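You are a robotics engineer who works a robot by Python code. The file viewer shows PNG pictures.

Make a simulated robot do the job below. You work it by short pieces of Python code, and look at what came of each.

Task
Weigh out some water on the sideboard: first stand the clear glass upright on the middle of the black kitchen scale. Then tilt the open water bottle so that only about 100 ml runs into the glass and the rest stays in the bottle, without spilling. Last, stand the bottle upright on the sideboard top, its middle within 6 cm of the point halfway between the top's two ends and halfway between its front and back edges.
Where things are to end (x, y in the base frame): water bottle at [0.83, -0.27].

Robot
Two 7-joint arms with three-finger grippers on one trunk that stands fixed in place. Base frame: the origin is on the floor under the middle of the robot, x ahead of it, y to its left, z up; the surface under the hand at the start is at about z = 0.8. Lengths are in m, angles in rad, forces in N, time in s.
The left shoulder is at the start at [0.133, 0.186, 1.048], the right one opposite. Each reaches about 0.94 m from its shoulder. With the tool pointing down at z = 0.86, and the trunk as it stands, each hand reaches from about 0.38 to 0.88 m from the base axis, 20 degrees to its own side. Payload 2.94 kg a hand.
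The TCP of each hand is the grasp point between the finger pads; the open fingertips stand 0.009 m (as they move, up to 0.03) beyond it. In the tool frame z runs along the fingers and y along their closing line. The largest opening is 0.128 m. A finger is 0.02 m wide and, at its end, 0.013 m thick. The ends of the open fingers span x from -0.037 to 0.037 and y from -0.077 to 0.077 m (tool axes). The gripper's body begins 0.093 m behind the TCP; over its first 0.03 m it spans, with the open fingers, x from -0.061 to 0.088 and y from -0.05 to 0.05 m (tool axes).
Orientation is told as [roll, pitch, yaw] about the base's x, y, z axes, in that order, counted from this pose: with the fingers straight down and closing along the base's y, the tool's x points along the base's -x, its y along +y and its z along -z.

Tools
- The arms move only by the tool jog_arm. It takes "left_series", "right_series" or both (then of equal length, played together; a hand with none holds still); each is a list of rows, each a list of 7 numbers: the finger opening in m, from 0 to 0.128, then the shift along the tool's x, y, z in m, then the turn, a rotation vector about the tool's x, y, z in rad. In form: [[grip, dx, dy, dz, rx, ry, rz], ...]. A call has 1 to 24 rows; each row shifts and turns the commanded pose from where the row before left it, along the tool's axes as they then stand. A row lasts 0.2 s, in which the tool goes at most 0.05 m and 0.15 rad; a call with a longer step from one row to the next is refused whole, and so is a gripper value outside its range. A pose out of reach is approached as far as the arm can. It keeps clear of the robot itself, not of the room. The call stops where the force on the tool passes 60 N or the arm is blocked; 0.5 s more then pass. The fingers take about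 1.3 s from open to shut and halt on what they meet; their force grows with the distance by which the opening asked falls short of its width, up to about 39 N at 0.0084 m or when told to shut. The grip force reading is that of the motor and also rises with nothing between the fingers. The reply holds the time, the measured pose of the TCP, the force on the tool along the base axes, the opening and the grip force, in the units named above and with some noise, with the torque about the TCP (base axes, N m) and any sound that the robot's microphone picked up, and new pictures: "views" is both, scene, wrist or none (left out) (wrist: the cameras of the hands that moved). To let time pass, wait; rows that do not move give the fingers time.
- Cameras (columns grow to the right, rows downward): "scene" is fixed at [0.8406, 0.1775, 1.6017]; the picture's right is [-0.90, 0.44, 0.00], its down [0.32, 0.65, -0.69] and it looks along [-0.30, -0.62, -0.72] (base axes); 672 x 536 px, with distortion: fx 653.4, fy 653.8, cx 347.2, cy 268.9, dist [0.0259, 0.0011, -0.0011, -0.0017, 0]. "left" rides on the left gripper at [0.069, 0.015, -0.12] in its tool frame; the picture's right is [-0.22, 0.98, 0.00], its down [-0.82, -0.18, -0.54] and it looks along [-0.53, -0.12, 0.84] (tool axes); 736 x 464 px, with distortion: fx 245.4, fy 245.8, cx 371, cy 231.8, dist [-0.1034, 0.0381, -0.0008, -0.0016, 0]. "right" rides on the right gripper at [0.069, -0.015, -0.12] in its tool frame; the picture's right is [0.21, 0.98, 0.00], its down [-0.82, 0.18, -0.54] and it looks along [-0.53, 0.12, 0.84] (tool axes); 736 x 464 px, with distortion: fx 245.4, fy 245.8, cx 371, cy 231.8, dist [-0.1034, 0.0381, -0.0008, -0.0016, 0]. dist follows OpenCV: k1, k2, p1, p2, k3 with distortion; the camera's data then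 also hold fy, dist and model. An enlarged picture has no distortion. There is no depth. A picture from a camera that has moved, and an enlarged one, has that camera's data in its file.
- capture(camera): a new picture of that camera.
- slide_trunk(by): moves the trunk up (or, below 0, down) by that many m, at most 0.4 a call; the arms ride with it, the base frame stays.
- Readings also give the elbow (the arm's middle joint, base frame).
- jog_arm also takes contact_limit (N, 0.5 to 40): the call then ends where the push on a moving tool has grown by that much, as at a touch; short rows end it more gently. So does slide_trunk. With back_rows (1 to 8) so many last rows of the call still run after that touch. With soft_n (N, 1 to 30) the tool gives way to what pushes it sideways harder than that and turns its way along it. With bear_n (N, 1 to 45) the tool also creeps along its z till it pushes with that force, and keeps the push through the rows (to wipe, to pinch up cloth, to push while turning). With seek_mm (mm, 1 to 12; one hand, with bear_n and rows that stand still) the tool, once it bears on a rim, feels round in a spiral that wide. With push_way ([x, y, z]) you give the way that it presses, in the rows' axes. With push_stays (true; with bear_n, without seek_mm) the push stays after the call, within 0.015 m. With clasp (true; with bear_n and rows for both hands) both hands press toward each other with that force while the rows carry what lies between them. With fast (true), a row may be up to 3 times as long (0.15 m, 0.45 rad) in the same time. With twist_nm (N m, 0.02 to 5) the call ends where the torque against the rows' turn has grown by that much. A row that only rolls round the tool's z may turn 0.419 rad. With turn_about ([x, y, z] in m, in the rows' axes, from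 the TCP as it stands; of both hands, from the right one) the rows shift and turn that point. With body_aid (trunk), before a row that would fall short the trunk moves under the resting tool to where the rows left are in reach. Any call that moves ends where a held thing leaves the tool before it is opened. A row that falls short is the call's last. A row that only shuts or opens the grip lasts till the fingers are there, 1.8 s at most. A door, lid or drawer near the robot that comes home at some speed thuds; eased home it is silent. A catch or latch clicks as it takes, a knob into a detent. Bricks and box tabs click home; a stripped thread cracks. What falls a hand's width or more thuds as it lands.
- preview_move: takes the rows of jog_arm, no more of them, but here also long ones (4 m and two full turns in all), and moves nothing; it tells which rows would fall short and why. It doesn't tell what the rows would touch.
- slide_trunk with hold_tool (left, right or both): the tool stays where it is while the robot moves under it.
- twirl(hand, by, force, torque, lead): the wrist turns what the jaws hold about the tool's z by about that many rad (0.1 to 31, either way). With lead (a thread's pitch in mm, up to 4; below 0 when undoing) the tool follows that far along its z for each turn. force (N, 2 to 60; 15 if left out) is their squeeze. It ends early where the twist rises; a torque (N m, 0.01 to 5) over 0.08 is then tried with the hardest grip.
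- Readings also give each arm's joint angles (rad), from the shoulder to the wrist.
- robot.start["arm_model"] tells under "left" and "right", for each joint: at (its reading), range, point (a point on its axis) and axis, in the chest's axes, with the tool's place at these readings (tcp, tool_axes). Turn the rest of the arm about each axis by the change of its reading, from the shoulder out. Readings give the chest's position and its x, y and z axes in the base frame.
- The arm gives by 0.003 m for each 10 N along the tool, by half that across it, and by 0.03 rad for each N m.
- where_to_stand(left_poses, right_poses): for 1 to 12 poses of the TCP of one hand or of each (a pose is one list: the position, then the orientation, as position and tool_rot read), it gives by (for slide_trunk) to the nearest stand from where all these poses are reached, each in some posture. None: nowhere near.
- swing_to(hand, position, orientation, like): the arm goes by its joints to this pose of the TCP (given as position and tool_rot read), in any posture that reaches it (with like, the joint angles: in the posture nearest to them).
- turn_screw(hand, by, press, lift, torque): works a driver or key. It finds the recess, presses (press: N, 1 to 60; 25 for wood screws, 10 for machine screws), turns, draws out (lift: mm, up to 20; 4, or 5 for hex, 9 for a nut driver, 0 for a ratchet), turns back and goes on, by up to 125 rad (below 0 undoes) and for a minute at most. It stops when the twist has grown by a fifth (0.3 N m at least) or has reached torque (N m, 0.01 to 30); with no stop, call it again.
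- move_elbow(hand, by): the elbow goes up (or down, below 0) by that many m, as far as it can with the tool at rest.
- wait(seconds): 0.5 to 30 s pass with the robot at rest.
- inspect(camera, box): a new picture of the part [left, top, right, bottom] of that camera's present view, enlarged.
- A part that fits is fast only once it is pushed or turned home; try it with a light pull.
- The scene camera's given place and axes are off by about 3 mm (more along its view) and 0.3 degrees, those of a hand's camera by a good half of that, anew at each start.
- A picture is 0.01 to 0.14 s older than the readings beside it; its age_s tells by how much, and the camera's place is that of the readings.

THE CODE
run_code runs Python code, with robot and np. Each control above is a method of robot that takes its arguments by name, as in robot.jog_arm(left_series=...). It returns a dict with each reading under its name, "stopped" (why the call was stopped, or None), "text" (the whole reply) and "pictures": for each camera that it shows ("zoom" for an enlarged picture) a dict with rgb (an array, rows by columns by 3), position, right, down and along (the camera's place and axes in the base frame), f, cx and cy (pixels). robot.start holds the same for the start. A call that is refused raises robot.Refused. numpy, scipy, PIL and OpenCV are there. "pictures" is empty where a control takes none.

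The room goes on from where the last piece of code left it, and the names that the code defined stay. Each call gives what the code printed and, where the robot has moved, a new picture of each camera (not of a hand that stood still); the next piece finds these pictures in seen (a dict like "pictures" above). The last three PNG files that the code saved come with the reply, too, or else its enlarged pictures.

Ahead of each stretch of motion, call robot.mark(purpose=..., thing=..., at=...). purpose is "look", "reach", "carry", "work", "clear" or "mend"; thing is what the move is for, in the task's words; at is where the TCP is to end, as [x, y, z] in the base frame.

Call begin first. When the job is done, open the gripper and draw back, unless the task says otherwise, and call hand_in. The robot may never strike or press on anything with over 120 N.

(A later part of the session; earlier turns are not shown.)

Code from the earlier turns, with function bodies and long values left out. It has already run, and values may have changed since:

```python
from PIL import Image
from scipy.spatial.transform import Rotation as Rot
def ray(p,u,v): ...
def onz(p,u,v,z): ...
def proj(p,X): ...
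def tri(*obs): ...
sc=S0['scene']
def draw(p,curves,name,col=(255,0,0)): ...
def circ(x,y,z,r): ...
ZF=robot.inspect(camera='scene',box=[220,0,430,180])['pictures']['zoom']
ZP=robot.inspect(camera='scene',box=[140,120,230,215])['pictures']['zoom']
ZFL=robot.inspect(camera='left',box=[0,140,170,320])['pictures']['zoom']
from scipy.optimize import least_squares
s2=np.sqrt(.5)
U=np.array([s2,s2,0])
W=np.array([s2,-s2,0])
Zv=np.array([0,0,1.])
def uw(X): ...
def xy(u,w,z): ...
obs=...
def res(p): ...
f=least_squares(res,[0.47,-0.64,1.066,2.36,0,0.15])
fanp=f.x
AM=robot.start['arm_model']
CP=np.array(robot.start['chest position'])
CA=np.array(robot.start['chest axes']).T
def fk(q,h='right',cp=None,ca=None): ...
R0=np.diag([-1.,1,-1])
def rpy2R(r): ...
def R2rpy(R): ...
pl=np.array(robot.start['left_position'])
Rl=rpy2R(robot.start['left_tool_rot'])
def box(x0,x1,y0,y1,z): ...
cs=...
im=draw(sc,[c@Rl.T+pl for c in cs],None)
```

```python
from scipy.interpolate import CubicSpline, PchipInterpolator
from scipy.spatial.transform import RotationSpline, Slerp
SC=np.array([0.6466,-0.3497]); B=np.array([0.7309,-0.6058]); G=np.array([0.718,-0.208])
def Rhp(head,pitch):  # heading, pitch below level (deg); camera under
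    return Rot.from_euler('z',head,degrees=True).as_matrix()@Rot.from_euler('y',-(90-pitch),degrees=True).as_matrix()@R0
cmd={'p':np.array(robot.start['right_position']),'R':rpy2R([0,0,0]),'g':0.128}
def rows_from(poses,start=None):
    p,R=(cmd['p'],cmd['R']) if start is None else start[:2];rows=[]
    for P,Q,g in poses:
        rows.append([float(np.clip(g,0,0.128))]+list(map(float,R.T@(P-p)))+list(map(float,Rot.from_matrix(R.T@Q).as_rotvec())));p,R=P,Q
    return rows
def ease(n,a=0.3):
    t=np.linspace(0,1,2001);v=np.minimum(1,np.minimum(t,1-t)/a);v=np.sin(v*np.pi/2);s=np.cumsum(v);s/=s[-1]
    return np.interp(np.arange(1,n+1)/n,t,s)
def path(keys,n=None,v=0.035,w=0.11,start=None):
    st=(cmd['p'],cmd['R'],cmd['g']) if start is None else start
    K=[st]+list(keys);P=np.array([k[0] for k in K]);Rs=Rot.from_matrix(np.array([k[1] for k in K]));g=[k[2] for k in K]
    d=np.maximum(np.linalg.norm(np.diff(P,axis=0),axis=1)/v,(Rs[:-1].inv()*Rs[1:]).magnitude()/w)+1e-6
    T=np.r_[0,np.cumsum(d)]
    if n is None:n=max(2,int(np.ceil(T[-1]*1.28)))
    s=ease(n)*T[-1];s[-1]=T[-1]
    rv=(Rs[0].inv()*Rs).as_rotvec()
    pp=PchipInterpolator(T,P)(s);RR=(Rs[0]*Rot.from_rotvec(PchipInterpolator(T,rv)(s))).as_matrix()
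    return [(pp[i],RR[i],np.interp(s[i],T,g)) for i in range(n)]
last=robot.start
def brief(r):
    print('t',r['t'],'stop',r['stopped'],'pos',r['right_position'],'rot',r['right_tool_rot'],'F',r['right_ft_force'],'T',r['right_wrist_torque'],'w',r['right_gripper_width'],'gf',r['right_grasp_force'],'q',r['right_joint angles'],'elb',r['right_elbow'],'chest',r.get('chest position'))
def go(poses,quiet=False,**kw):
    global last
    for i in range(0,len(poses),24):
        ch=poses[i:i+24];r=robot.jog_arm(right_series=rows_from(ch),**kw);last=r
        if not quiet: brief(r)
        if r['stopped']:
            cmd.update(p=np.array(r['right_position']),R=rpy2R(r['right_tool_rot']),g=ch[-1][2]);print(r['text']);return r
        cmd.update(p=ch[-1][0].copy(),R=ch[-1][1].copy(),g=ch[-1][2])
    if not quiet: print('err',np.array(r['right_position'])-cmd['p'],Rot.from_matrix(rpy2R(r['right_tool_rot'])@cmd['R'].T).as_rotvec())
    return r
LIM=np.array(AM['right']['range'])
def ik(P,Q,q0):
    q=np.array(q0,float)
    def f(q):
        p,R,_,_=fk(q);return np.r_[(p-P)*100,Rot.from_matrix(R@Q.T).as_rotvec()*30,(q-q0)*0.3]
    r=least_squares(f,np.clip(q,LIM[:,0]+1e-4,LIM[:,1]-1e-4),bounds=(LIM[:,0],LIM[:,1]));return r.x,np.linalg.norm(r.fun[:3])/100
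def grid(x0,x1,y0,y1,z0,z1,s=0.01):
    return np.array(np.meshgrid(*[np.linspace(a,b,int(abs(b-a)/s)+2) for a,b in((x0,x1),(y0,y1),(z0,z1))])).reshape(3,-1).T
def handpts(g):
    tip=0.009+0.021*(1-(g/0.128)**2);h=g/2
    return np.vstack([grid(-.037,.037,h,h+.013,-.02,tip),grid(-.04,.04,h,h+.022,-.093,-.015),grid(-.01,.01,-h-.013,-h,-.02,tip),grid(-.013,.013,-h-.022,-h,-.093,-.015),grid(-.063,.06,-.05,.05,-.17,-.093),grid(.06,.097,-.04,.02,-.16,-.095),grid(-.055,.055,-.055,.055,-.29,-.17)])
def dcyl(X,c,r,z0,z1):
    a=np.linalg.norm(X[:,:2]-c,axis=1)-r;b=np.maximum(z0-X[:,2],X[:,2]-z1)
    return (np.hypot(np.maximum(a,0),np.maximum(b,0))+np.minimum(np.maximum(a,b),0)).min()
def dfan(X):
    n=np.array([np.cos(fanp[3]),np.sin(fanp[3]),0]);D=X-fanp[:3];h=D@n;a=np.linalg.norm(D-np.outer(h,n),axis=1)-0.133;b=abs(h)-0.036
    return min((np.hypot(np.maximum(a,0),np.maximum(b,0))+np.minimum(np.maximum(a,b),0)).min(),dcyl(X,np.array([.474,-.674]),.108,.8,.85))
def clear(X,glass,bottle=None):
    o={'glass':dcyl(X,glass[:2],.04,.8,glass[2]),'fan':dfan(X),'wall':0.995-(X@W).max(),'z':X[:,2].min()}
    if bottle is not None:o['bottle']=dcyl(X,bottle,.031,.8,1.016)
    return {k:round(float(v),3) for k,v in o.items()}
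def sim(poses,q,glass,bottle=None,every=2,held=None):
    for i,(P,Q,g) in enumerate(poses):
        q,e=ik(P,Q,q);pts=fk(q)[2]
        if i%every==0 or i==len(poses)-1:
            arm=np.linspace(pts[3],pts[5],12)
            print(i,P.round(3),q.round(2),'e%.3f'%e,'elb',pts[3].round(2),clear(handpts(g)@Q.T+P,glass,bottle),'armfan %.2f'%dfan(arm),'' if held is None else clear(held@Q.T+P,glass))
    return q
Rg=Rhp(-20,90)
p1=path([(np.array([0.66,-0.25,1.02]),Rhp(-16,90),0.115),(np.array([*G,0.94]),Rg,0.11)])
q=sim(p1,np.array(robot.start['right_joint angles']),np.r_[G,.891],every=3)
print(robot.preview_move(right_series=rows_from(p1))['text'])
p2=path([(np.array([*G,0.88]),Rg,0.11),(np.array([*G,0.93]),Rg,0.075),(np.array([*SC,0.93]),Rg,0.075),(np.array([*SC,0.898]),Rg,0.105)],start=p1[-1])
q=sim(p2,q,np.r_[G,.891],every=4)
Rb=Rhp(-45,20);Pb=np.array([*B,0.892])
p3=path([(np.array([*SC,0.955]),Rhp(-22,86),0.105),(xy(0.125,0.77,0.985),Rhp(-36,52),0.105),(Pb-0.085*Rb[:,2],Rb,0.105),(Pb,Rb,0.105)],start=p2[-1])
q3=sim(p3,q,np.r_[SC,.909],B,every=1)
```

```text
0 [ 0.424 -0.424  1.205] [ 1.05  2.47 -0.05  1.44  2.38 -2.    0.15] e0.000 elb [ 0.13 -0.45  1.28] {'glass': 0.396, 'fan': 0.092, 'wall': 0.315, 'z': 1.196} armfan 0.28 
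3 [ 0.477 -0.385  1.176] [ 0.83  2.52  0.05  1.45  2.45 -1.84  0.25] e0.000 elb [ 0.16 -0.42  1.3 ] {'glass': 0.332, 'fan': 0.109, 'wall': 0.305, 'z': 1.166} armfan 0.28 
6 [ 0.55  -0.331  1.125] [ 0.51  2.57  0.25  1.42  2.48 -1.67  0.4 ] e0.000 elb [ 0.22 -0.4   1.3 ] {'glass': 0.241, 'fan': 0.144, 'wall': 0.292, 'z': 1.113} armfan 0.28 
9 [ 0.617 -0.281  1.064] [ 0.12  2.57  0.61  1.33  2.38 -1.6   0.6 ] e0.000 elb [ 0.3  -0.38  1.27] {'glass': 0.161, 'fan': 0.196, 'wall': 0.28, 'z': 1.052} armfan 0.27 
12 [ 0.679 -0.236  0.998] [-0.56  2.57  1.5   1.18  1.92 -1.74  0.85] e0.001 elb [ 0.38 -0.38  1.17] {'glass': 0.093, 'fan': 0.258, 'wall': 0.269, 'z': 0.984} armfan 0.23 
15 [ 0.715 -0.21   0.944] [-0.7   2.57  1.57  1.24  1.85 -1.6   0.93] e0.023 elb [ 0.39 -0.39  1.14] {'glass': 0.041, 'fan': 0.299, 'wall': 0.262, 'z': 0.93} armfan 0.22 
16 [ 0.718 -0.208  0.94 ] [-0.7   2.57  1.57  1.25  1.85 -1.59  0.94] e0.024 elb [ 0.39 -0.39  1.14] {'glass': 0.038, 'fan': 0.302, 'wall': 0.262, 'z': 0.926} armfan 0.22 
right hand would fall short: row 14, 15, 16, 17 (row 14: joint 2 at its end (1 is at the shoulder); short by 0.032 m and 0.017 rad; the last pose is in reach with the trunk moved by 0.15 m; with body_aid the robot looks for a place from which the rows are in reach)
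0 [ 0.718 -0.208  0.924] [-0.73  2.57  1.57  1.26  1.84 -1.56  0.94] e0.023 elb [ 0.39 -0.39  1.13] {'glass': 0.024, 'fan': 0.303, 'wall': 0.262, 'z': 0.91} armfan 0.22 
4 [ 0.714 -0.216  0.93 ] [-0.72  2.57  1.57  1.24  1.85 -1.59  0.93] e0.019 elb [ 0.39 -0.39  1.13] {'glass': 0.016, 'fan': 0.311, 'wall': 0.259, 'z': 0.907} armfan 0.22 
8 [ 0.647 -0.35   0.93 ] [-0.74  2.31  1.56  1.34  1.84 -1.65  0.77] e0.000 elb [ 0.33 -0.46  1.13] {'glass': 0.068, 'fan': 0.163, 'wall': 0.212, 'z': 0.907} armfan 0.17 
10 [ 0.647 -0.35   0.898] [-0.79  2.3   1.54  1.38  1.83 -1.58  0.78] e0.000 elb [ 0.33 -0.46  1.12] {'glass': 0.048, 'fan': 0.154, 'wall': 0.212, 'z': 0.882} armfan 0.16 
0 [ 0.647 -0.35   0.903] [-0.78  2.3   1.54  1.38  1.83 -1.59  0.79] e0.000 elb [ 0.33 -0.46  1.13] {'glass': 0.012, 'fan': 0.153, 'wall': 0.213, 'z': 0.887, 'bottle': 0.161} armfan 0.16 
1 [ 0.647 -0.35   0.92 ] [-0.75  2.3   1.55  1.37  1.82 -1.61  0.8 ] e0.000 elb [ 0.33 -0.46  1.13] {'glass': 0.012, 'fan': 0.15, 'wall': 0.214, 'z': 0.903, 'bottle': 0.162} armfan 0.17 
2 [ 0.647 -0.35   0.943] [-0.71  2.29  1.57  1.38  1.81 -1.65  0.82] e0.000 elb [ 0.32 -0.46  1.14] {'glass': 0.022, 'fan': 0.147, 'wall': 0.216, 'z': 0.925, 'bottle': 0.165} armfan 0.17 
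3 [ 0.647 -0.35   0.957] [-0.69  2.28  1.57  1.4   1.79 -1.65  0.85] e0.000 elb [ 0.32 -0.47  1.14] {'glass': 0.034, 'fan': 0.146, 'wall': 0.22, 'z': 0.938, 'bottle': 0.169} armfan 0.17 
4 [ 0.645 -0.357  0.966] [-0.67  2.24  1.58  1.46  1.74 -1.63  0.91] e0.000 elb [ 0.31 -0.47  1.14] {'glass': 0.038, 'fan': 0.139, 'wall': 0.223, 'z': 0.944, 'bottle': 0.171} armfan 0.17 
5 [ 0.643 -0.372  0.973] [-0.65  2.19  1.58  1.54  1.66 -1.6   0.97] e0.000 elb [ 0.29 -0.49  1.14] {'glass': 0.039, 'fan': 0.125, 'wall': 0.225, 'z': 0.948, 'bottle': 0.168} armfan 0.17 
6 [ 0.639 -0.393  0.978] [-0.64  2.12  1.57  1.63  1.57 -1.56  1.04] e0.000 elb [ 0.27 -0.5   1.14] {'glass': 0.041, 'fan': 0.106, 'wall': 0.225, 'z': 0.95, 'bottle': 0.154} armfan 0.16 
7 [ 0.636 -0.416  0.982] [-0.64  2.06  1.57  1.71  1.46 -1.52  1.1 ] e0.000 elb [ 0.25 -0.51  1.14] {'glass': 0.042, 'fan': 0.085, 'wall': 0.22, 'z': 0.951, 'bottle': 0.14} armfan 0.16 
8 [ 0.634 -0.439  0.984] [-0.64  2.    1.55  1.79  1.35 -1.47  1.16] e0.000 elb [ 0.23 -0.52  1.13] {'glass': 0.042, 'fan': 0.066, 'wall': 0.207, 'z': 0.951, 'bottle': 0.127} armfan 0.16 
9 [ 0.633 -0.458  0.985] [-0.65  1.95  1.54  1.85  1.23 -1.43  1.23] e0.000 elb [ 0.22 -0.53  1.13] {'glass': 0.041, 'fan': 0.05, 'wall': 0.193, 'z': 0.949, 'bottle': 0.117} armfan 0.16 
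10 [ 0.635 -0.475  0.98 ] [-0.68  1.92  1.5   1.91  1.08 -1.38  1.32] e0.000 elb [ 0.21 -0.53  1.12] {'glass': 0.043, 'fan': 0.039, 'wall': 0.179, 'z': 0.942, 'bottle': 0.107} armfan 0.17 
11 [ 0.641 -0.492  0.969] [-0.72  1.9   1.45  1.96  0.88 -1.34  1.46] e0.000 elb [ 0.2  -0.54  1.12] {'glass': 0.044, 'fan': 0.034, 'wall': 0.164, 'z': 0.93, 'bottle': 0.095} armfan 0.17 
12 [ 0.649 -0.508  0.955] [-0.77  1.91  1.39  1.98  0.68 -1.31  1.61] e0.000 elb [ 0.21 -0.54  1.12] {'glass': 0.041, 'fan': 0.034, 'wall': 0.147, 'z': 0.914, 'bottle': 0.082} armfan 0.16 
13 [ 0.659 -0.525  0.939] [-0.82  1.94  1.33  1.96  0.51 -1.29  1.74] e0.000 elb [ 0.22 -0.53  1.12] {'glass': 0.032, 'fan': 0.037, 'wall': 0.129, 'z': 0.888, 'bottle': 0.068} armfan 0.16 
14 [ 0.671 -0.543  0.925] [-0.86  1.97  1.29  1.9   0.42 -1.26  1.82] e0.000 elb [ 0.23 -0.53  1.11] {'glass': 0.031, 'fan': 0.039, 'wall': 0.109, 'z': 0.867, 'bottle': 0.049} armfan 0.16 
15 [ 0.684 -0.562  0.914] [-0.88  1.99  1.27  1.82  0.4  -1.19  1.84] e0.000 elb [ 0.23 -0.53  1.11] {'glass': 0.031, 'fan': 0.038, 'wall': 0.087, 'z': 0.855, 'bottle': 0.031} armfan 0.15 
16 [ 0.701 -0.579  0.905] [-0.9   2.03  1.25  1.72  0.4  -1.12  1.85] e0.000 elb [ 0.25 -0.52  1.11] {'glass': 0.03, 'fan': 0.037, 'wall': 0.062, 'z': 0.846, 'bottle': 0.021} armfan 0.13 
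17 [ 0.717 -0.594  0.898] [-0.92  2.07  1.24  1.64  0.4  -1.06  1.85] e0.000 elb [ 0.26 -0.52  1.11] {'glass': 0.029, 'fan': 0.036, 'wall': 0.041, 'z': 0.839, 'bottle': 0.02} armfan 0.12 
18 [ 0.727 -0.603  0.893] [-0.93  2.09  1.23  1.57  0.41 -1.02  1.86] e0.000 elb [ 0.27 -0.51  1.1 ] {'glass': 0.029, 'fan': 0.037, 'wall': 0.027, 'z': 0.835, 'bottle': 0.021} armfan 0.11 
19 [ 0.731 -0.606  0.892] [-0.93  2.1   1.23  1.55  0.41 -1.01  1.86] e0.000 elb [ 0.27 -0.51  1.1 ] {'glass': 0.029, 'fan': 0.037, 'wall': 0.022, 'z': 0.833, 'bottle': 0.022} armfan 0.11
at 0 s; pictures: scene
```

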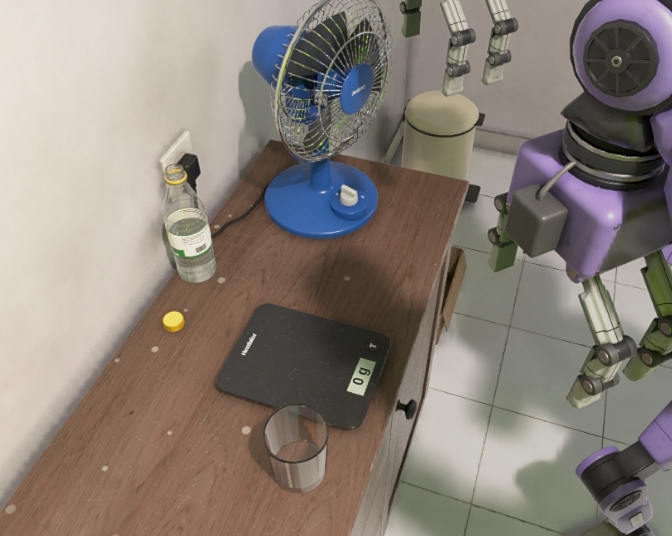

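```python
q0=np.array(robot.start['right_joint angles'])
for hd,pt in [(-20,90),(0,85),(0,80),(20,80),(0,75),(20,85)]:
    Rg=Rhp(hd,pt);Pg=np.array([*G,0.88])
    pp=path([(np.array([0.64,-0.27,1.02]),Rhp(hd*.8,pt),0.115),(Pg-0.06*Rg[:,2],Rg,0.11),(Pg,Rg,0.11)],n=22)
    print(hd,pt,robot.preview_move(right_series=rows_from(pp))['text'])
def bottlepts(Pb,Rb,B):
    prof=[(0.803,.027),(0.81,.031),(0.84,.031),(0.87,.031),(0.9,.031),(0.935,.031),(0.95,.029),(0.96,.026),(0.97,.022),(0.98,.018),(0.99,.015),(0.997,.017),(1.005,.014),(1.015,.013)]
    X=np.vstack([circ(*B,z,r)[::2] for z,r in prof]);return (X-Pb)@Rb
HB=bottlepts(Pb,Rb,B);mouth_t=Rb.T@(np.array([*B,1.015])-Pb)
def pourpose(tilt,hd,mouth,g=0.056):
    d=np.array([np.cos(np.radians(hd)),np.sin(np.radians(hd)),0])
    R=Rot.from_rotvec(-d*np.radians(tilt)).as_matrix()@Rhp(hd,20)
    return (np.array(mouth)-R@mouth_t,R,g)
hd=-25;pd=np.array([-np.sin(np.radians(hd)),np.cos(np.radians(hd)),0])
M=np.array([*SC,0.945])-0.012*pd
p4=path([(Pb+np.array([0,0,.03])-0.01*W,Rb,.056),(xy(0.07,0.80,0.94),Rhp(-38,20),.056),pourpose(45,hd,M+np.array([0,0,.06])-0.03*pd),pourpose(75,hd,M),pourpose(90,hd,M)],start=p3[-1])
q4=sim(p4,q3,np.r_[SC,.909],every=2,held=HB)
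T=np.array([0.83,-0.27])
p5=path([pourpose(45,hd,M+np.array([0,0,.08])-0.02*pd),(np.array([0.74,-0.40,0.99]),Rhp(-20,20),.056),(np.array([*T,0.96]),Rhp(-20,20),.056),(np.array([*T,0.892]),Rhp(-20,20),.056)],start=p4[-1])
q5=sim(p5,q4,np.r_[SC,.909],every=2,held=HB)
```

```text
-20 90 right hand would fall short: row 16, 17 (row 16: joint 2 at its end (1 is at the shoulder); short by 0.032 m and 0.017 rad; the last pose is in reach with the trunk moved by 0.1 m; with body_aid the robot looks for a place from which the rows are in reach)
0 85 right hand would fall short: row 17, 19 (row 17: joint 2 at its end (1 is at the shoulder); short by 0.024 m and 0.0 rad; the last pose is in reach with the trunk moved by -0.1 m; with body_aid the robot looks for a place from which the rows are in reach)
0 80 right hand would fall short: row 21 (row 21: joint 2 at its end (1 is at the shoulder); short by 0.009 m and 0.0 rad; the last pose is in reach with the trunk moved by -0.05 m; with body_aid the robot looks for a place from which the rows are in reach)
20 80 every row is in reach
0 75 every row is in reach
20 85 right hand would fall short: row 17, 18 (row 17: joint 2 at its end (1 is at the shoulder); short by 0.019 m and 0.017 rad; the last pose is in reach with the trunk moved by 0.05 m; with body_aid the robot looks for a place from which the rows are in reach)
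0 [ 0.73  -0.605  0.896] [-0.92  2.1   1.24  1.56  0.41 -1.01  1.85] e0.000 elb [ 0.27 -0.51  1.1 ] {'glass': 0.03, 'fan': 0.036, 'wall': 0.022, 'z': 0.838} armfan 0.11 {'glass': 0.198, 'fan': 0.127, 'wall': 0.02, 'z': 0.807}
2 [ 0.724 -0.599  0.922] [-0.88  2.06  1.27  1.61  0.45 -1.05  1.78] e0.000 elb [ 0.25 -0.52  1.11] {'glass': 0.043, 'fan': 0.03, 'wall': 0.023, 'z': 0.863} armfan 0.11 {'glass': 0.19, 'fan': 0.12, 'wall': 0.029, 'z': 0.833}
4 [ 0.685 -0.57   0.933] [-0.85  1.95  1.29  1.82  0.42 -1.13  1.77] e0.000 elb [ 0.22 -0.53  1.11] {'glass': 0.051, 'fan': 0.023, 'wall': 0.071, 'z': 0.874} armfan 0.14 {'glass': 0.153, 'fan': 0.09, 'wall': 0.076, 'z': 0.844}
6 [ 0.624 -0.525  0.94 ] [-0.84  1.8   1.31  2.11  0.38 -1.21  1.77] e0.000 elb [ 0.17 -0.55  1.11] {'glass': 0.063, 'fan': 0.036, 'wall': 0.149, 'z': 0.881} armfan 0.17 {'glass': 0.105, 'fan': 0.051, 'wall': 0.152, 'z': 0.85}
8 [ 0.607 -0.502  0.938] [-0.85  1.8   1.32  2.2   0.36 -1.29  1.72] e0.000 elb [ 0.17 -0.55  1.11] {'glass': 0.057, 'fan': 0.05, 'wall': 0.177, 'z': 0.878} armfan 0.18 {'glass': 0.088, 'fan': 0.056, 'wall': 0.179, 'z': 0.848}
10 [ 0.599 -0.484  0.932] [-0.87  1.83  1.31  2.25  0.31 -1.37  1.57] e0.000 elb [ 0.18 -0.55  1.11] {'glass': 0.051, 'fan': 0.063, 'wall': 0.194, 'z': 0.868} armfan 0.18 {'glass': 0.074, 'fan': 0.069, 'wall': 0.192, 'z': 0.839}
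12 [ 0.594 -0.471  0.924] [-0.9   1.86  1.29  2.28  0.25 -1.44  1.36] e0.000 elb [ 0.19 -0.54  1.11] {'glass': 0.037, 'fan': 0.077, 'wall': 0.205, 'z': 0.861} armfan 0.18 {'glass': 0.057, 'fan': 0.06, 'wall': 0.198, 'z': 0.833}
14 [ 0.592 -0.467  0.918] [-0.93  1.89  1.27  2.29  0.18 -1.48  1.16] e0.000 elb [ 0.2  -0.54  1.11] {'glass': 0.023, 'fan': 0.082, 'wall': 0.21, 'z': 0.858} armfan 0.17 {'glass': 0.041, 'fan': 0.054, 'wall': 0.197, 'z': 0.836}
16 [ 0.592 -0.467  0.915] [-0.95  1.93  1.25  2.28  0.13 -1.55  1.  ] e0.000 elb [ 0.21 -0.54  1.11] {'glass': 0.024, 'fan': 0.085, 'wall': 0.212, 'z': 0.856} armfan 0.17 {'glass': 0.028, 'fan': 0.055, 'wall': 0.193, 'z': 0.844}
18 [ 0.592 -0.468  0.913] [-0.97  1.99  1.22  2.26  0.07 -1.65  0.85] e0.000 elb [ 0.23 -0.53  1.11] {'glass': 0.029, 'fan': 0.091, 'wall': 0.215, 'z': 0.855} armfan 0.16 {'glass': 0.015, 'fan': 0.054, 'wall': 0.19, 'z': 0.855}
20 [ 0.591 -0.469  0.919] [-0.97  2.01  1.19  2.25  0.01 -1.71  0.7 ] e0.000 elb [ 0.24 -0.53  1.1 ] {'glass': 0.034, 'fan': 0.092, 'wall': 0.217, 'z': 0.864} armfan 0.16 {'glass': 0.007, 'fan': 0.052, 'wall': 0.189, 'z': 0.874}
22 [ 0.59  -0.471  0.937] [-0.95  1.99  1.2   2.26 -0.01 -1.73  0.55] e0.000 elb [ 0.23 -0.53  1.11] {'glass': 0.038, 'fan': 0.085, 'wall': 0.218, 'z': 0.883} armfan 0.16 {'glass': 0.015, 'fan': 0.03, 'wall': 0.187, 'z': 0.903}
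24 [ 0.59  -0.472  0.945] [-0.94  1.99  1.2   2.26 -0.02 -1.73  0.5 ] e0.000 elb [ 0.23 -0.53  1.11] {'glass': 0.039, 'fan': 0.082, 'wall': 0.218, 'z': 0.89} armfan 0.16 {'glass': 0.019, 'fan': 0.023, 'wall': 0.187, 'z': 0.914}
0 [ 0.59  -0.472  0.945] [-0.94  1.98  1.2   2.26 -0.02 -1.73  0.51] e0.000 elb [ 0.23 -0.53  1.11] {'glass': 0.039, 'fan': 0.082, 'wall': 0.218, 'z': 0.89} armfan 0.16 {'glass': 0.02, 'fan': 0.024, 'wall': 0.187, 'z': 0.913}
2 [ 0.59  -0.472  0.943] [-0.94  1.98  1.21  2.27  0.01 -1.72  0.58] e0.000 elb [ 0.23 -0.53  1.11] {'glass': 0.037, 'fan': 0.081, 'wall': 0.217, 'z': 0.888} armfan 0.16 {'glass': 0.024, 'fan': 0.028, 'wall': 0.187, 'z': 0.904}
4 [ 0.59 -0.47  0.94] [-0.93  1.96  1.23  2.27  0.06 -1.68  0.7 ] e0.000 elb [ 0.22 -0.53  1.11] {'glass': 0.034, 'fan': 0.08, 'wall': 0.216, 'z': 0.884} armfan 0.16 {'glass': 0.031, 'fan': 0.04, 'wall': 0.189, 'z': 0.89}
6 [ 0.592 -0.467  0.939] [-0.91  1.94  1.26  2.28  0.13 -1.63  0.86] e0.000 elb [ 0.22 -0.53  1.11] {'glass': 0.026, 'fan': 0.081, 'wall': 0.215, 'z': 0.879} armfan 0.16 {'glass': 0.037, 'fan': 0.055, 'wall': 0.192, 'z': 0.875}
8 [ 0.594 -0.461  0.938] [-0.89  1.91  1.28  2.29  0.2  -1.56  1.02] e0.000 elb [ 0.21 -0.54  1.11] {'glass': 0.024, 'fan': 0.081, 'wall': 0.214, 'z': 0.879} armfan 0.17 {'glass': 0.043, 'fan': 0.072, 'wall': 0.197, 'z': 0.862}
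10 [ 0.601 -0.454  0.94 ] [-0.87  1.88  1.31  2.29  0.27 -1.46  1.17] e0.000 elb [ 0.19 -0.54  1.11] {'glass': 0.027, 'fan': 0.085, 'wall': 0.212, 'z': 0.88} armfan 0.17 {'glass': 0.048, 'fan': 0.078, 'wall': 0.201, 'z': 0.854}
12 [ 0.634 -0.443  0.956] [-0.82  1.88  1.35  2.22  0.38 -1.29  1.32] e0.000 elb [ 0.19 -0.54  1.12] {'glass': 0.016, 'fan': 0.099, 'wall': 0.194, 'z': 0.895} armfan 0.17 {'glass': 0.037, 'fan': 0.118, 'wall': 0.191, 'z': 0.863}
14 [ 0.682 -0.427  0.976] [-0.78  1.93  1.39  2.08  0.47 -1.12  1.47] e0.000 elb [ 0.21 -0.53  1.12] {'glass': 0.028, 'fan': 0.12, 'wall': 0.169, 'z': 0.916} armfan 0.17 {'glass': 0.023, 'fan': 0.152, 'wall': 0.175, 'z': 0.884}
16 [ 0.731 -0.405  0.989] [-0.77  2.03  1.41  1.94  0.51 -1.03  1.55] e0.000 elb [ 0.25 -0.52  1.12] {'glass': 0.022, 'fan': 0.147, 'wall': 0.149, 'z': 0.931} armfan 0.16 {'glass': 0.03, 'fan': 0.195, 'wall': 0.16, 'z': 0.9}
18 [ 0.777 -0.357  0.986] [-0.78  2.22  1.42  1.82  0.52 -1.07  1.6 ] e0.000 elb [ 0.3  -0.48  1.12] {'glass': 0.019, 'fan': 0.203, 'wall': 0.151, 'z': 0.928} armfan 0.17 {'glass': 0.06, 'fan': 0.262, 'wall': 0.162, 'z': 0.897}
20 [ 0.821 -0.287  0.972] [-0.79  2.43  1.42  1.67  0.52 -1.13  1.65] e0.000 elb [ 0.36 -0.43  1.12] {'glass': 0.04, 'fan': 0.283, 'wall': 0.169, 'z': 0.914} armfan 0.19 {'glass': 0.114, 'fan': 0.342, 'wall': 0.181, 'z': 0.883}
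22 [ 0.83 -0.27  0.95] [-0.83  2.49  1.41  1.64  0.49 -1.13  1.7 ] e0.000 elb [ 0.38 -0.42  1.11] {'glass': 0.055, 'fan': 0.302, 'wall': 0.175, 'z': 0.891} armfan 0.20 {'glass': 0.129, 'fan': 0.364, 'wall': 0.186, 'z': 0.861}
24 [ 0.83  -0.27   0.909] [-0.89  2.52  1.39  1.63  0.41 -1.12  1.78] e0.000 elb [ 0.38 -0.41  1.09] {'glass': 0.048, 'fan': 0.304, 'wall': 0.175, 'z': 0.85} armfan 0.20 {'glass': 0.129, 'fan': 0.37, 'wall': 0.186, 'z': 0.82}
26 [ 0.83  -0.27   0.892] [-0.92  2.53  1.38  1.62  0.38 -1.11  1.81] e0.000 elb [ 0.39 -0.41  1.09] {'glass': 0.047, 'fan': 0.306, 'wall': 0.175, 'z': 0.833} armfan 0.20 {'glass': 0.129, 'fan': 0.374, 'wall': 0.186, 'z': 0.803}
at 0 s; pictures: scene
```

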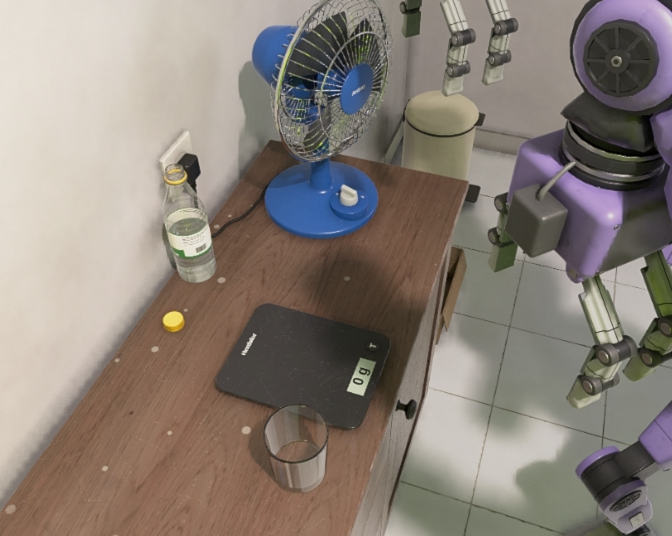

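```python
Rg=Rhp(0,75);Pg=np.array([G[0]+0.002,G[1]-0.001,0.880])
robot.mark(purpose='reach',thing='clear glass',at=Pg.tolist())
pp=path([(np.array([0.635,-0.27,1.03]),Rhp(0,79),0.113),(Pg-0.055*Rg[:,2],Rg,0.108)],n=17)
r=go(pp,views='both')
pr=r['pictures']['right']
gc=[circ(*G,0.891,0.039),circ(*G,0.803,0.033)]
Image.fromarray(draw(pr,gc+[circ(*SC,0.8207,0.033),circ(*B,1.015,.013),circ(*B,.806,.03)],None)).resize((1472,928),Image.LANCZOS).save('a.png')
```

```text
t 3.8 stop None pos [0.7055, -0.2092, 0.933] rot [-0.001, -0.257, 0.002] F [0.4, 0.1, -0.6] T [0.0, -0.01, -0.04] w 0.1084 gf 0.1 q [-0.339, 2.55, 1.03, 1.459, 1.963, -1.208, 0.67] elb [0.3603, -0.388, 1.2002] chest [0.0878, -0.0009, 1.0327]
err [-0.0003 -0.0002 -0.0001] [-0.001   0.0048  0.0017]
at 4 s; pictures: scene, right, a.png
```

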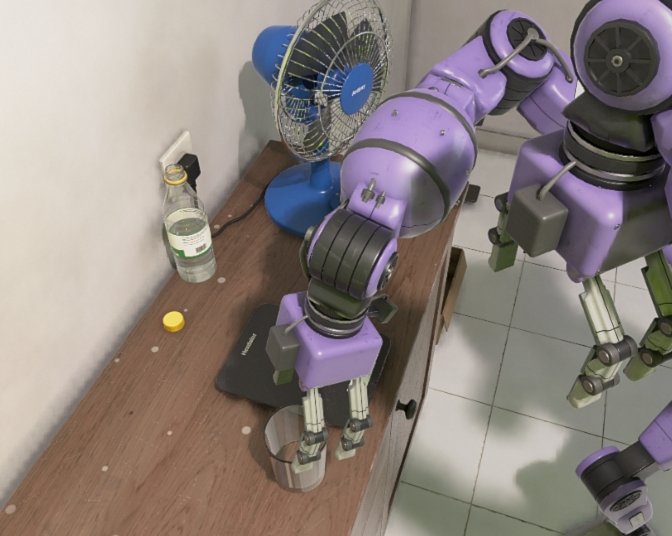

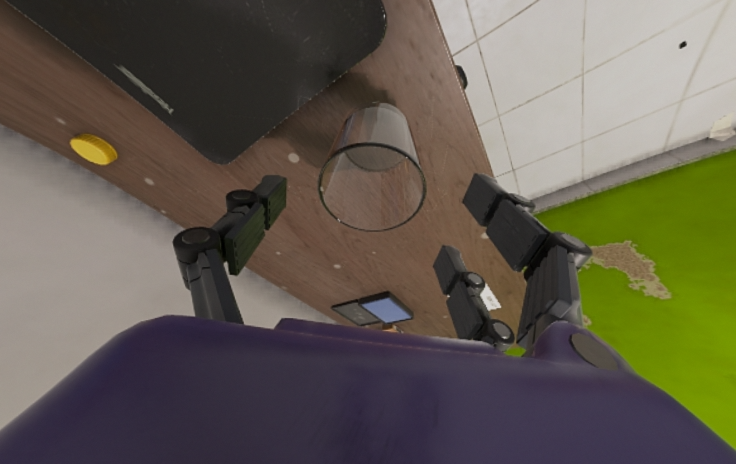

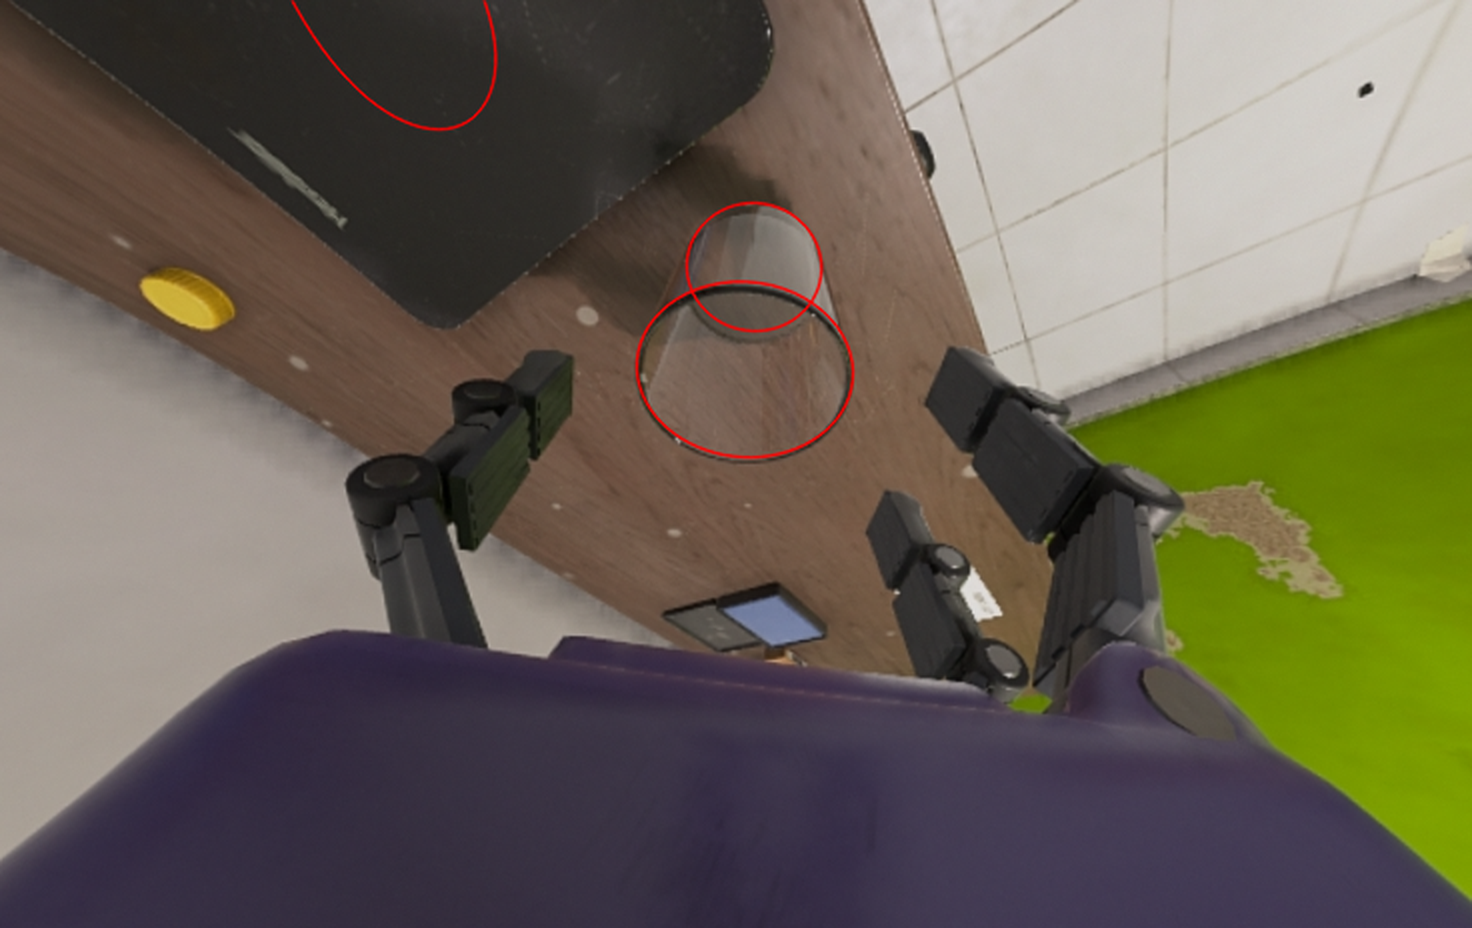

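```python
G=np.array([0.7193,-0.208]);Pg=np.array([0.7208,-0.2093,0.880])
pp=path([(Pg,Rg,0.10)],n=5)+[(Pg,Rg,0.069)]
print(robot.preview_move(right_series=rows_from(pp))['text'])
r=go(pp,views='both')
z=robot.inspect(camera='scene',box=[220,370,380,500])['pictures']['zoom']
```

```text
every row is in reach
t 6.5 stop None pos [0.7205, -0.2107, 0.8807] rot [0.004, -0.264, -0.002] F [-0.2, -0.3, 0.3] T [0.05, 0.02, -0.04] w 0.0753 gf 23.1 q [-0.504, 2.557, 1.121, 1.44, 1.871, -1.141, 0.695] elb [0.3755, -0.384, 1.1691] chest [0.0878, -0.001, 1.033]
err [-0.0003 -0.0014  0.0007] [ 0.0039 -0.0022 -0.001 ]
at 7 s; pictures: scene, right, 025_zoom.png
```

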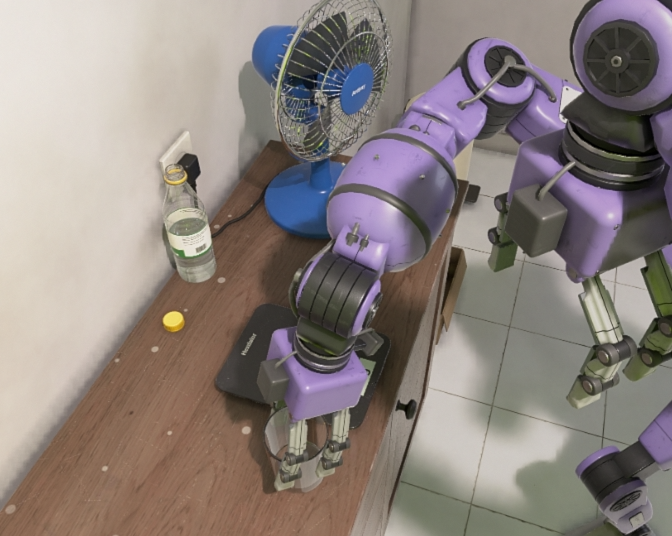

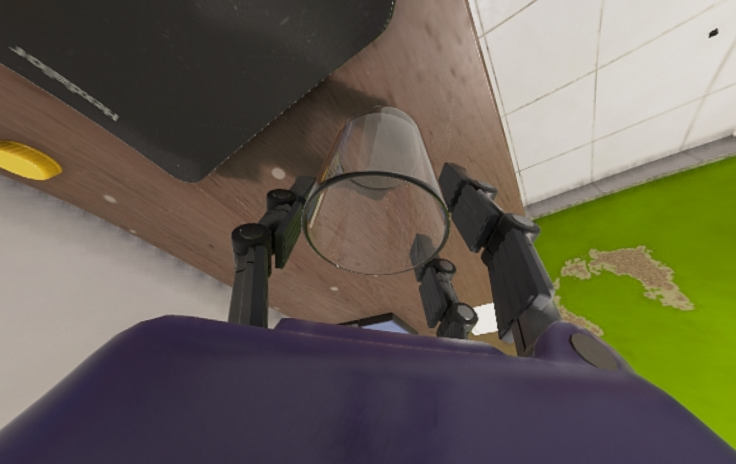

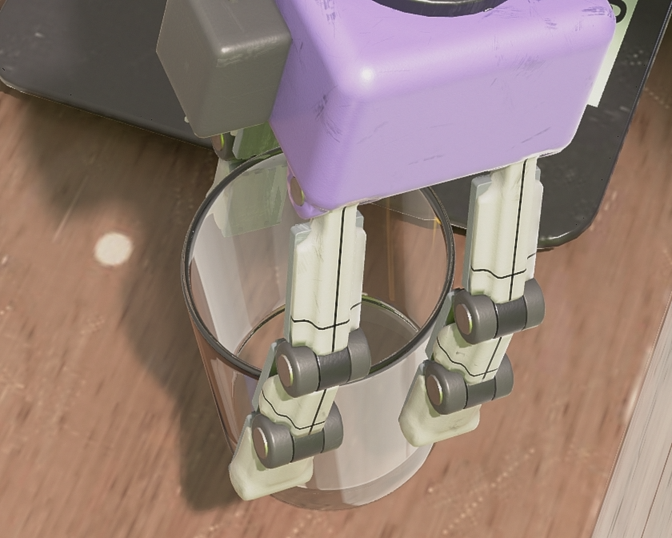

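```python
Ps=np.array([SC[0]+0.0015,SC[1]-0.0013,0.880+0.0177])
robot.mark(purpose='carry',thing='clear glass',at=Ps.tolist())
g=0.069
pp=path([(Pg+np.array([-0.002,-0.004,0.032]),Rg,g),((Pg+Ps)/2+np.array([0,0,0.045]),Rg,g),(Ps+np.array([0.001,0.002,0.025]),Rg,g),(Ps+np.array([0,0,0.010]),Rg,g)],n=12)
r=go(pp,views='both')
pr=r['pictures']['right']
gc=[circ(*SC,0.9187,0.039),circ(*SC,0.8307,0.033)]
sq=[np.array([xy(0.2099+a*0.0855,0.7045+b*0.1087,0.8207) for a,b in[(1,1),(1,0),(1,-1),(0,-1),(-1,-1),(-1,0),(-1,1),(0,1),(1,1)]])]
Image.fromarray(draw(pr,gc,None)).resize((1472,928),Image.LANCZOS).save('a.png')
z=robot.inspect(camera='left',box=[190,130,350,270])['pictures']['zoom']
z2=robot.inspect(camera='scene',box=[200,250,410,440])['pictures']['zoom']
draw(z,gc+sq,'b.png');draw(z2,gc+sq,'c.png');
```

```text
t 9.3 stop None pos [0.6474, -0.3521, 0.9085] rot [0.003, -0.264, 0.0] F [-1.2, -0.4, -2.4] T [0.01, -0.02, -0.01] w 0.0753 gf 22.6 q [-0.349, 2.166, 1.045, 1.646, 1.81, -1.246, 0.532] elb [0.2779, -0.4924, 1.1576] chest [0.088, -0.0011, 1.033]
err [-0.0007 -0.0011  0.0008] [ 0.0029 -0.0022  0.0008]
at 9 s; pictures: scene, right, a.png, b.png, c.png
```

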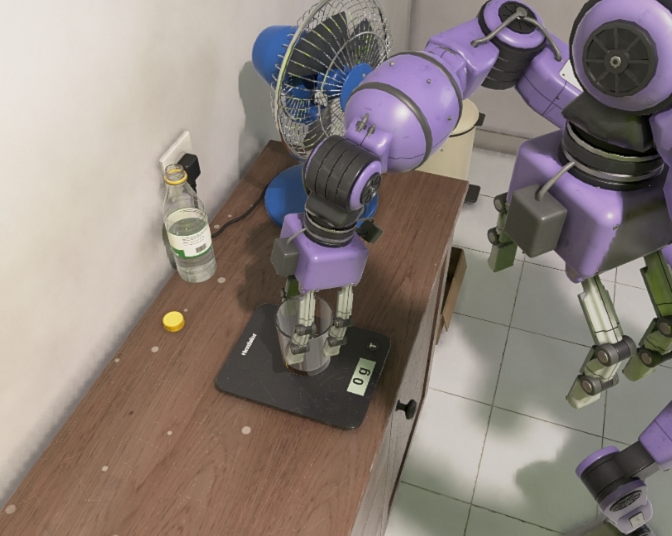

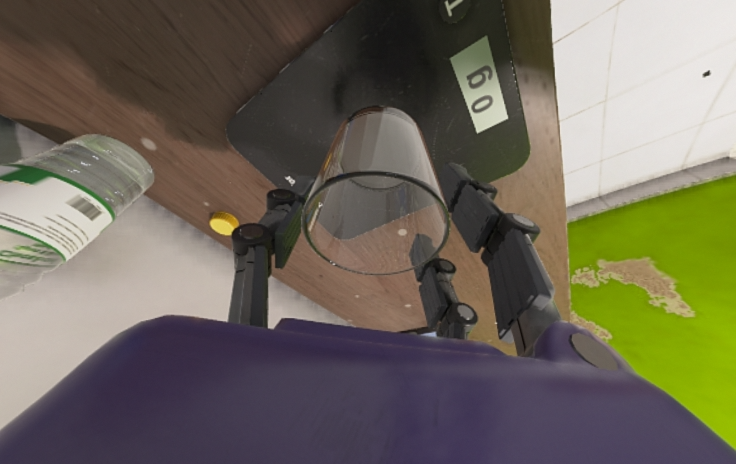

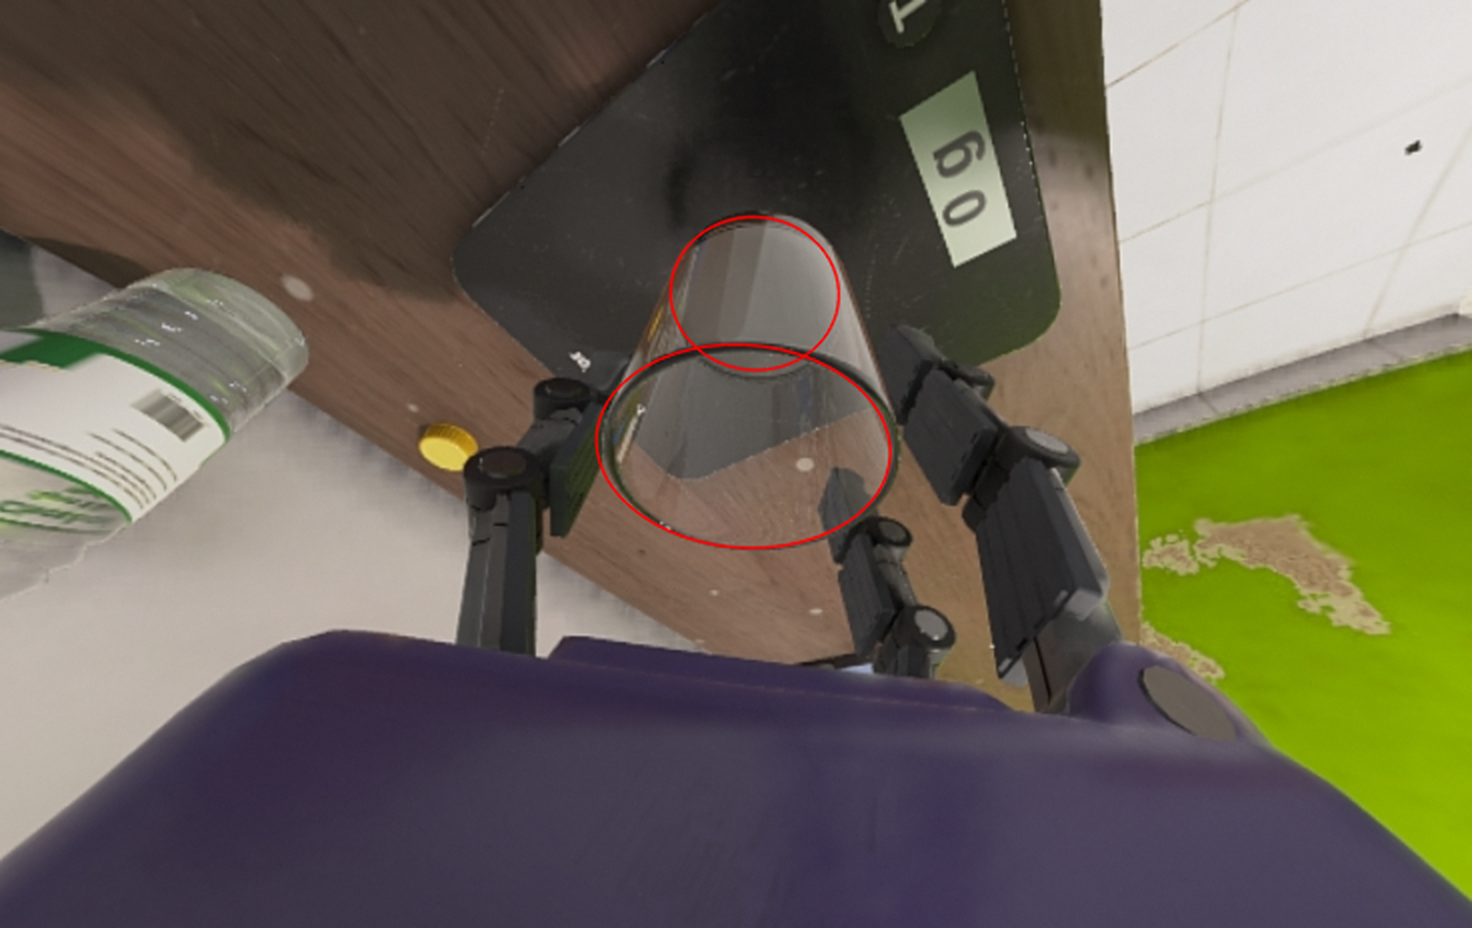

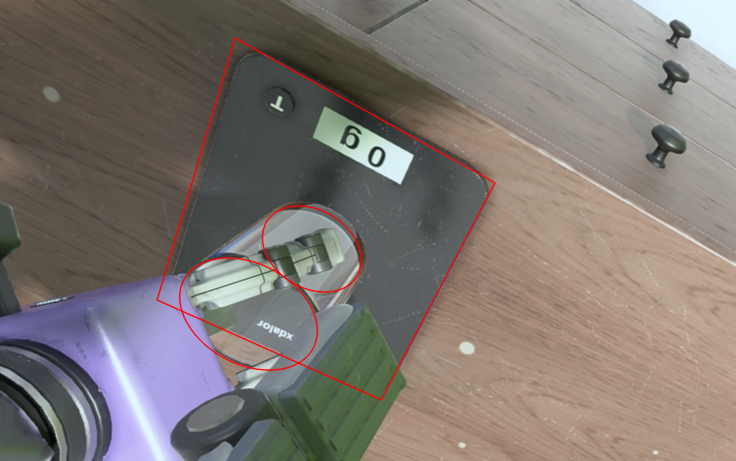

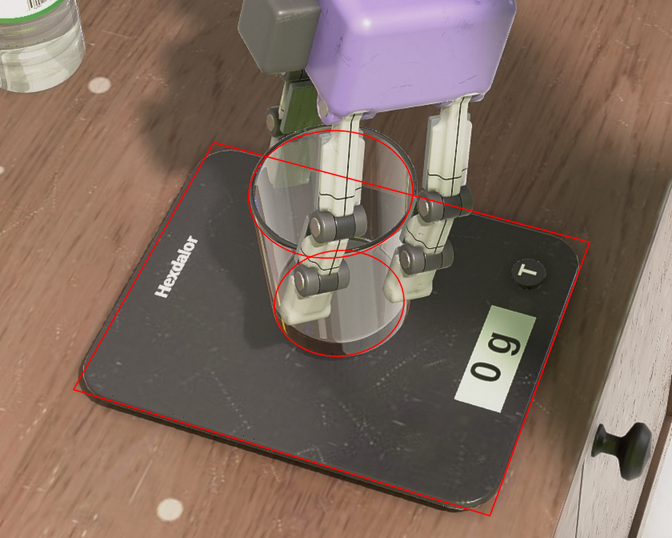

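```python
PRb=pr
pp=[(Ps+np.array([0,0,dz]),Rg,g) for dz in (0.006,0.003,0.001,-0.0005,-0.002,-0.003)]
r=go(pp,contact_limit=2.5)
print(r['text'])
```

```text
t 11.0 stop stopped in row 6 (right hand): the force on the tool changed by as much as was asked; the commanded pose now lies on the row's line, as far along as the tool got pos [0.6469, -0.3521, 0.8986] rot [0.003, -0.264, 0.0] F [-0.7, -0.2, -2.7] T [0.03, -0.03, -0.02] w 0.0753 gf 22.4 q [-0.394, 2.162, 1.079, 1.649, 1.794, -1.236, 0.538] elb [0.2761, -0.489, 1.1527] chest [0.0881, -0.0011, 1.0323]
t: 11.0
left_position: [0.5398, -0.0539, 1.19]
left_tool_rot: [0.001, -0.001, 0.003]
left_ft_force: [-0.2, 0.9, 0.0]
left_wrist_torque: [-0.01, -0.04, -0.02]
left_gripper_width: 0.1281
left_grasp_force: 0.0
left_joint angles: [2.843, 0.766, -1.299, 1.243, -1.018, 2.011, -1.888]
left_elbow: [0.425, 0.2194, 1.2699]
right_position: [0.6469, -0.3521, 0.8986]
right_tool_rot: [0.003, -0.264, 0.0]
right_ft_force: [-0.7, -0.2, -2.7]
right_wrist_torque: [0.03, -0.03, -0.02]
right_gripper_width: 0.0753
right_grasp_force: 22.4
right_joint angles: [-0.394, 2.162, 1.079, 1.649, 1.794, -1.236, 0.538]
right_elbow: [0.2761, -0.489, 1.1527]
right joints allow a turn about the tool's z of: [2.443, -3.491]
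trunk travel left (down, up): [-0.232, 0.315]
chest position: [0.0881, -0.0011, 1.0323]
chest axes: [[0.7885, 0.0001, -0.6151], [0.0, 1.0, 0.0001], [0.6151, -0.0001, 0.7885]]
stopped in row 6 (right hand): the force on the tool changed by as much as was asked; the commanded pose now lies on the row's line, as far along as the tool got
t: 11.0
left_position: [0.5398, -0.0539, 1.19]
left_tool_rot: [0.001, -0.001, 0.003]
left_ft_force: [-0.2, 0.9, 0.0]
left_wrist_torque: [-0.01, -0.04, -0.02]
left_gripper_width: 0.1281
left_grasp_force: 0.0
left_joint angles: [2.843, 0.766, -1.299, 1.243, -1.018, 2.011, -1.888]
left_elbow: [0.425, 0.2194, 1.2699]
right_position: [0.6469, -0.3521, 0.8986]
right_tool_rot: [0.003, -0.264, 0.0]
right_ft_force: [-0.7, -0.2, -2.7]
right_wrist_torque: [0.03, -0.03, -0.02]
right_gripper_width: 0.0753
right_grasp_force: 22.4
right_joint angles: [-0.394, 2.162, 1.079, 1.649, 1.794, -1.236, 0.538]
right_elbow: [0.2761, -0.489, 1.1527]
right joints allow a turn about the tool's z of: [2.443, -3.491]
trunk travel left (down, up): [-0.232, 0.315]
chest position: [0.0881, -0.0011, 1.0323]
chest axes: [[0.7885, 0.0001, -0.6151], [0.0, 1.0, 0.0001], [0.6151, -0.0001, 0.7885]]
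stopped in row 6 (right hand): the force on the tool changed by as much as was asked; the commanded pose now lies on the row's line, as far along as the tool got
at 11 s; pictures: scene, right
```

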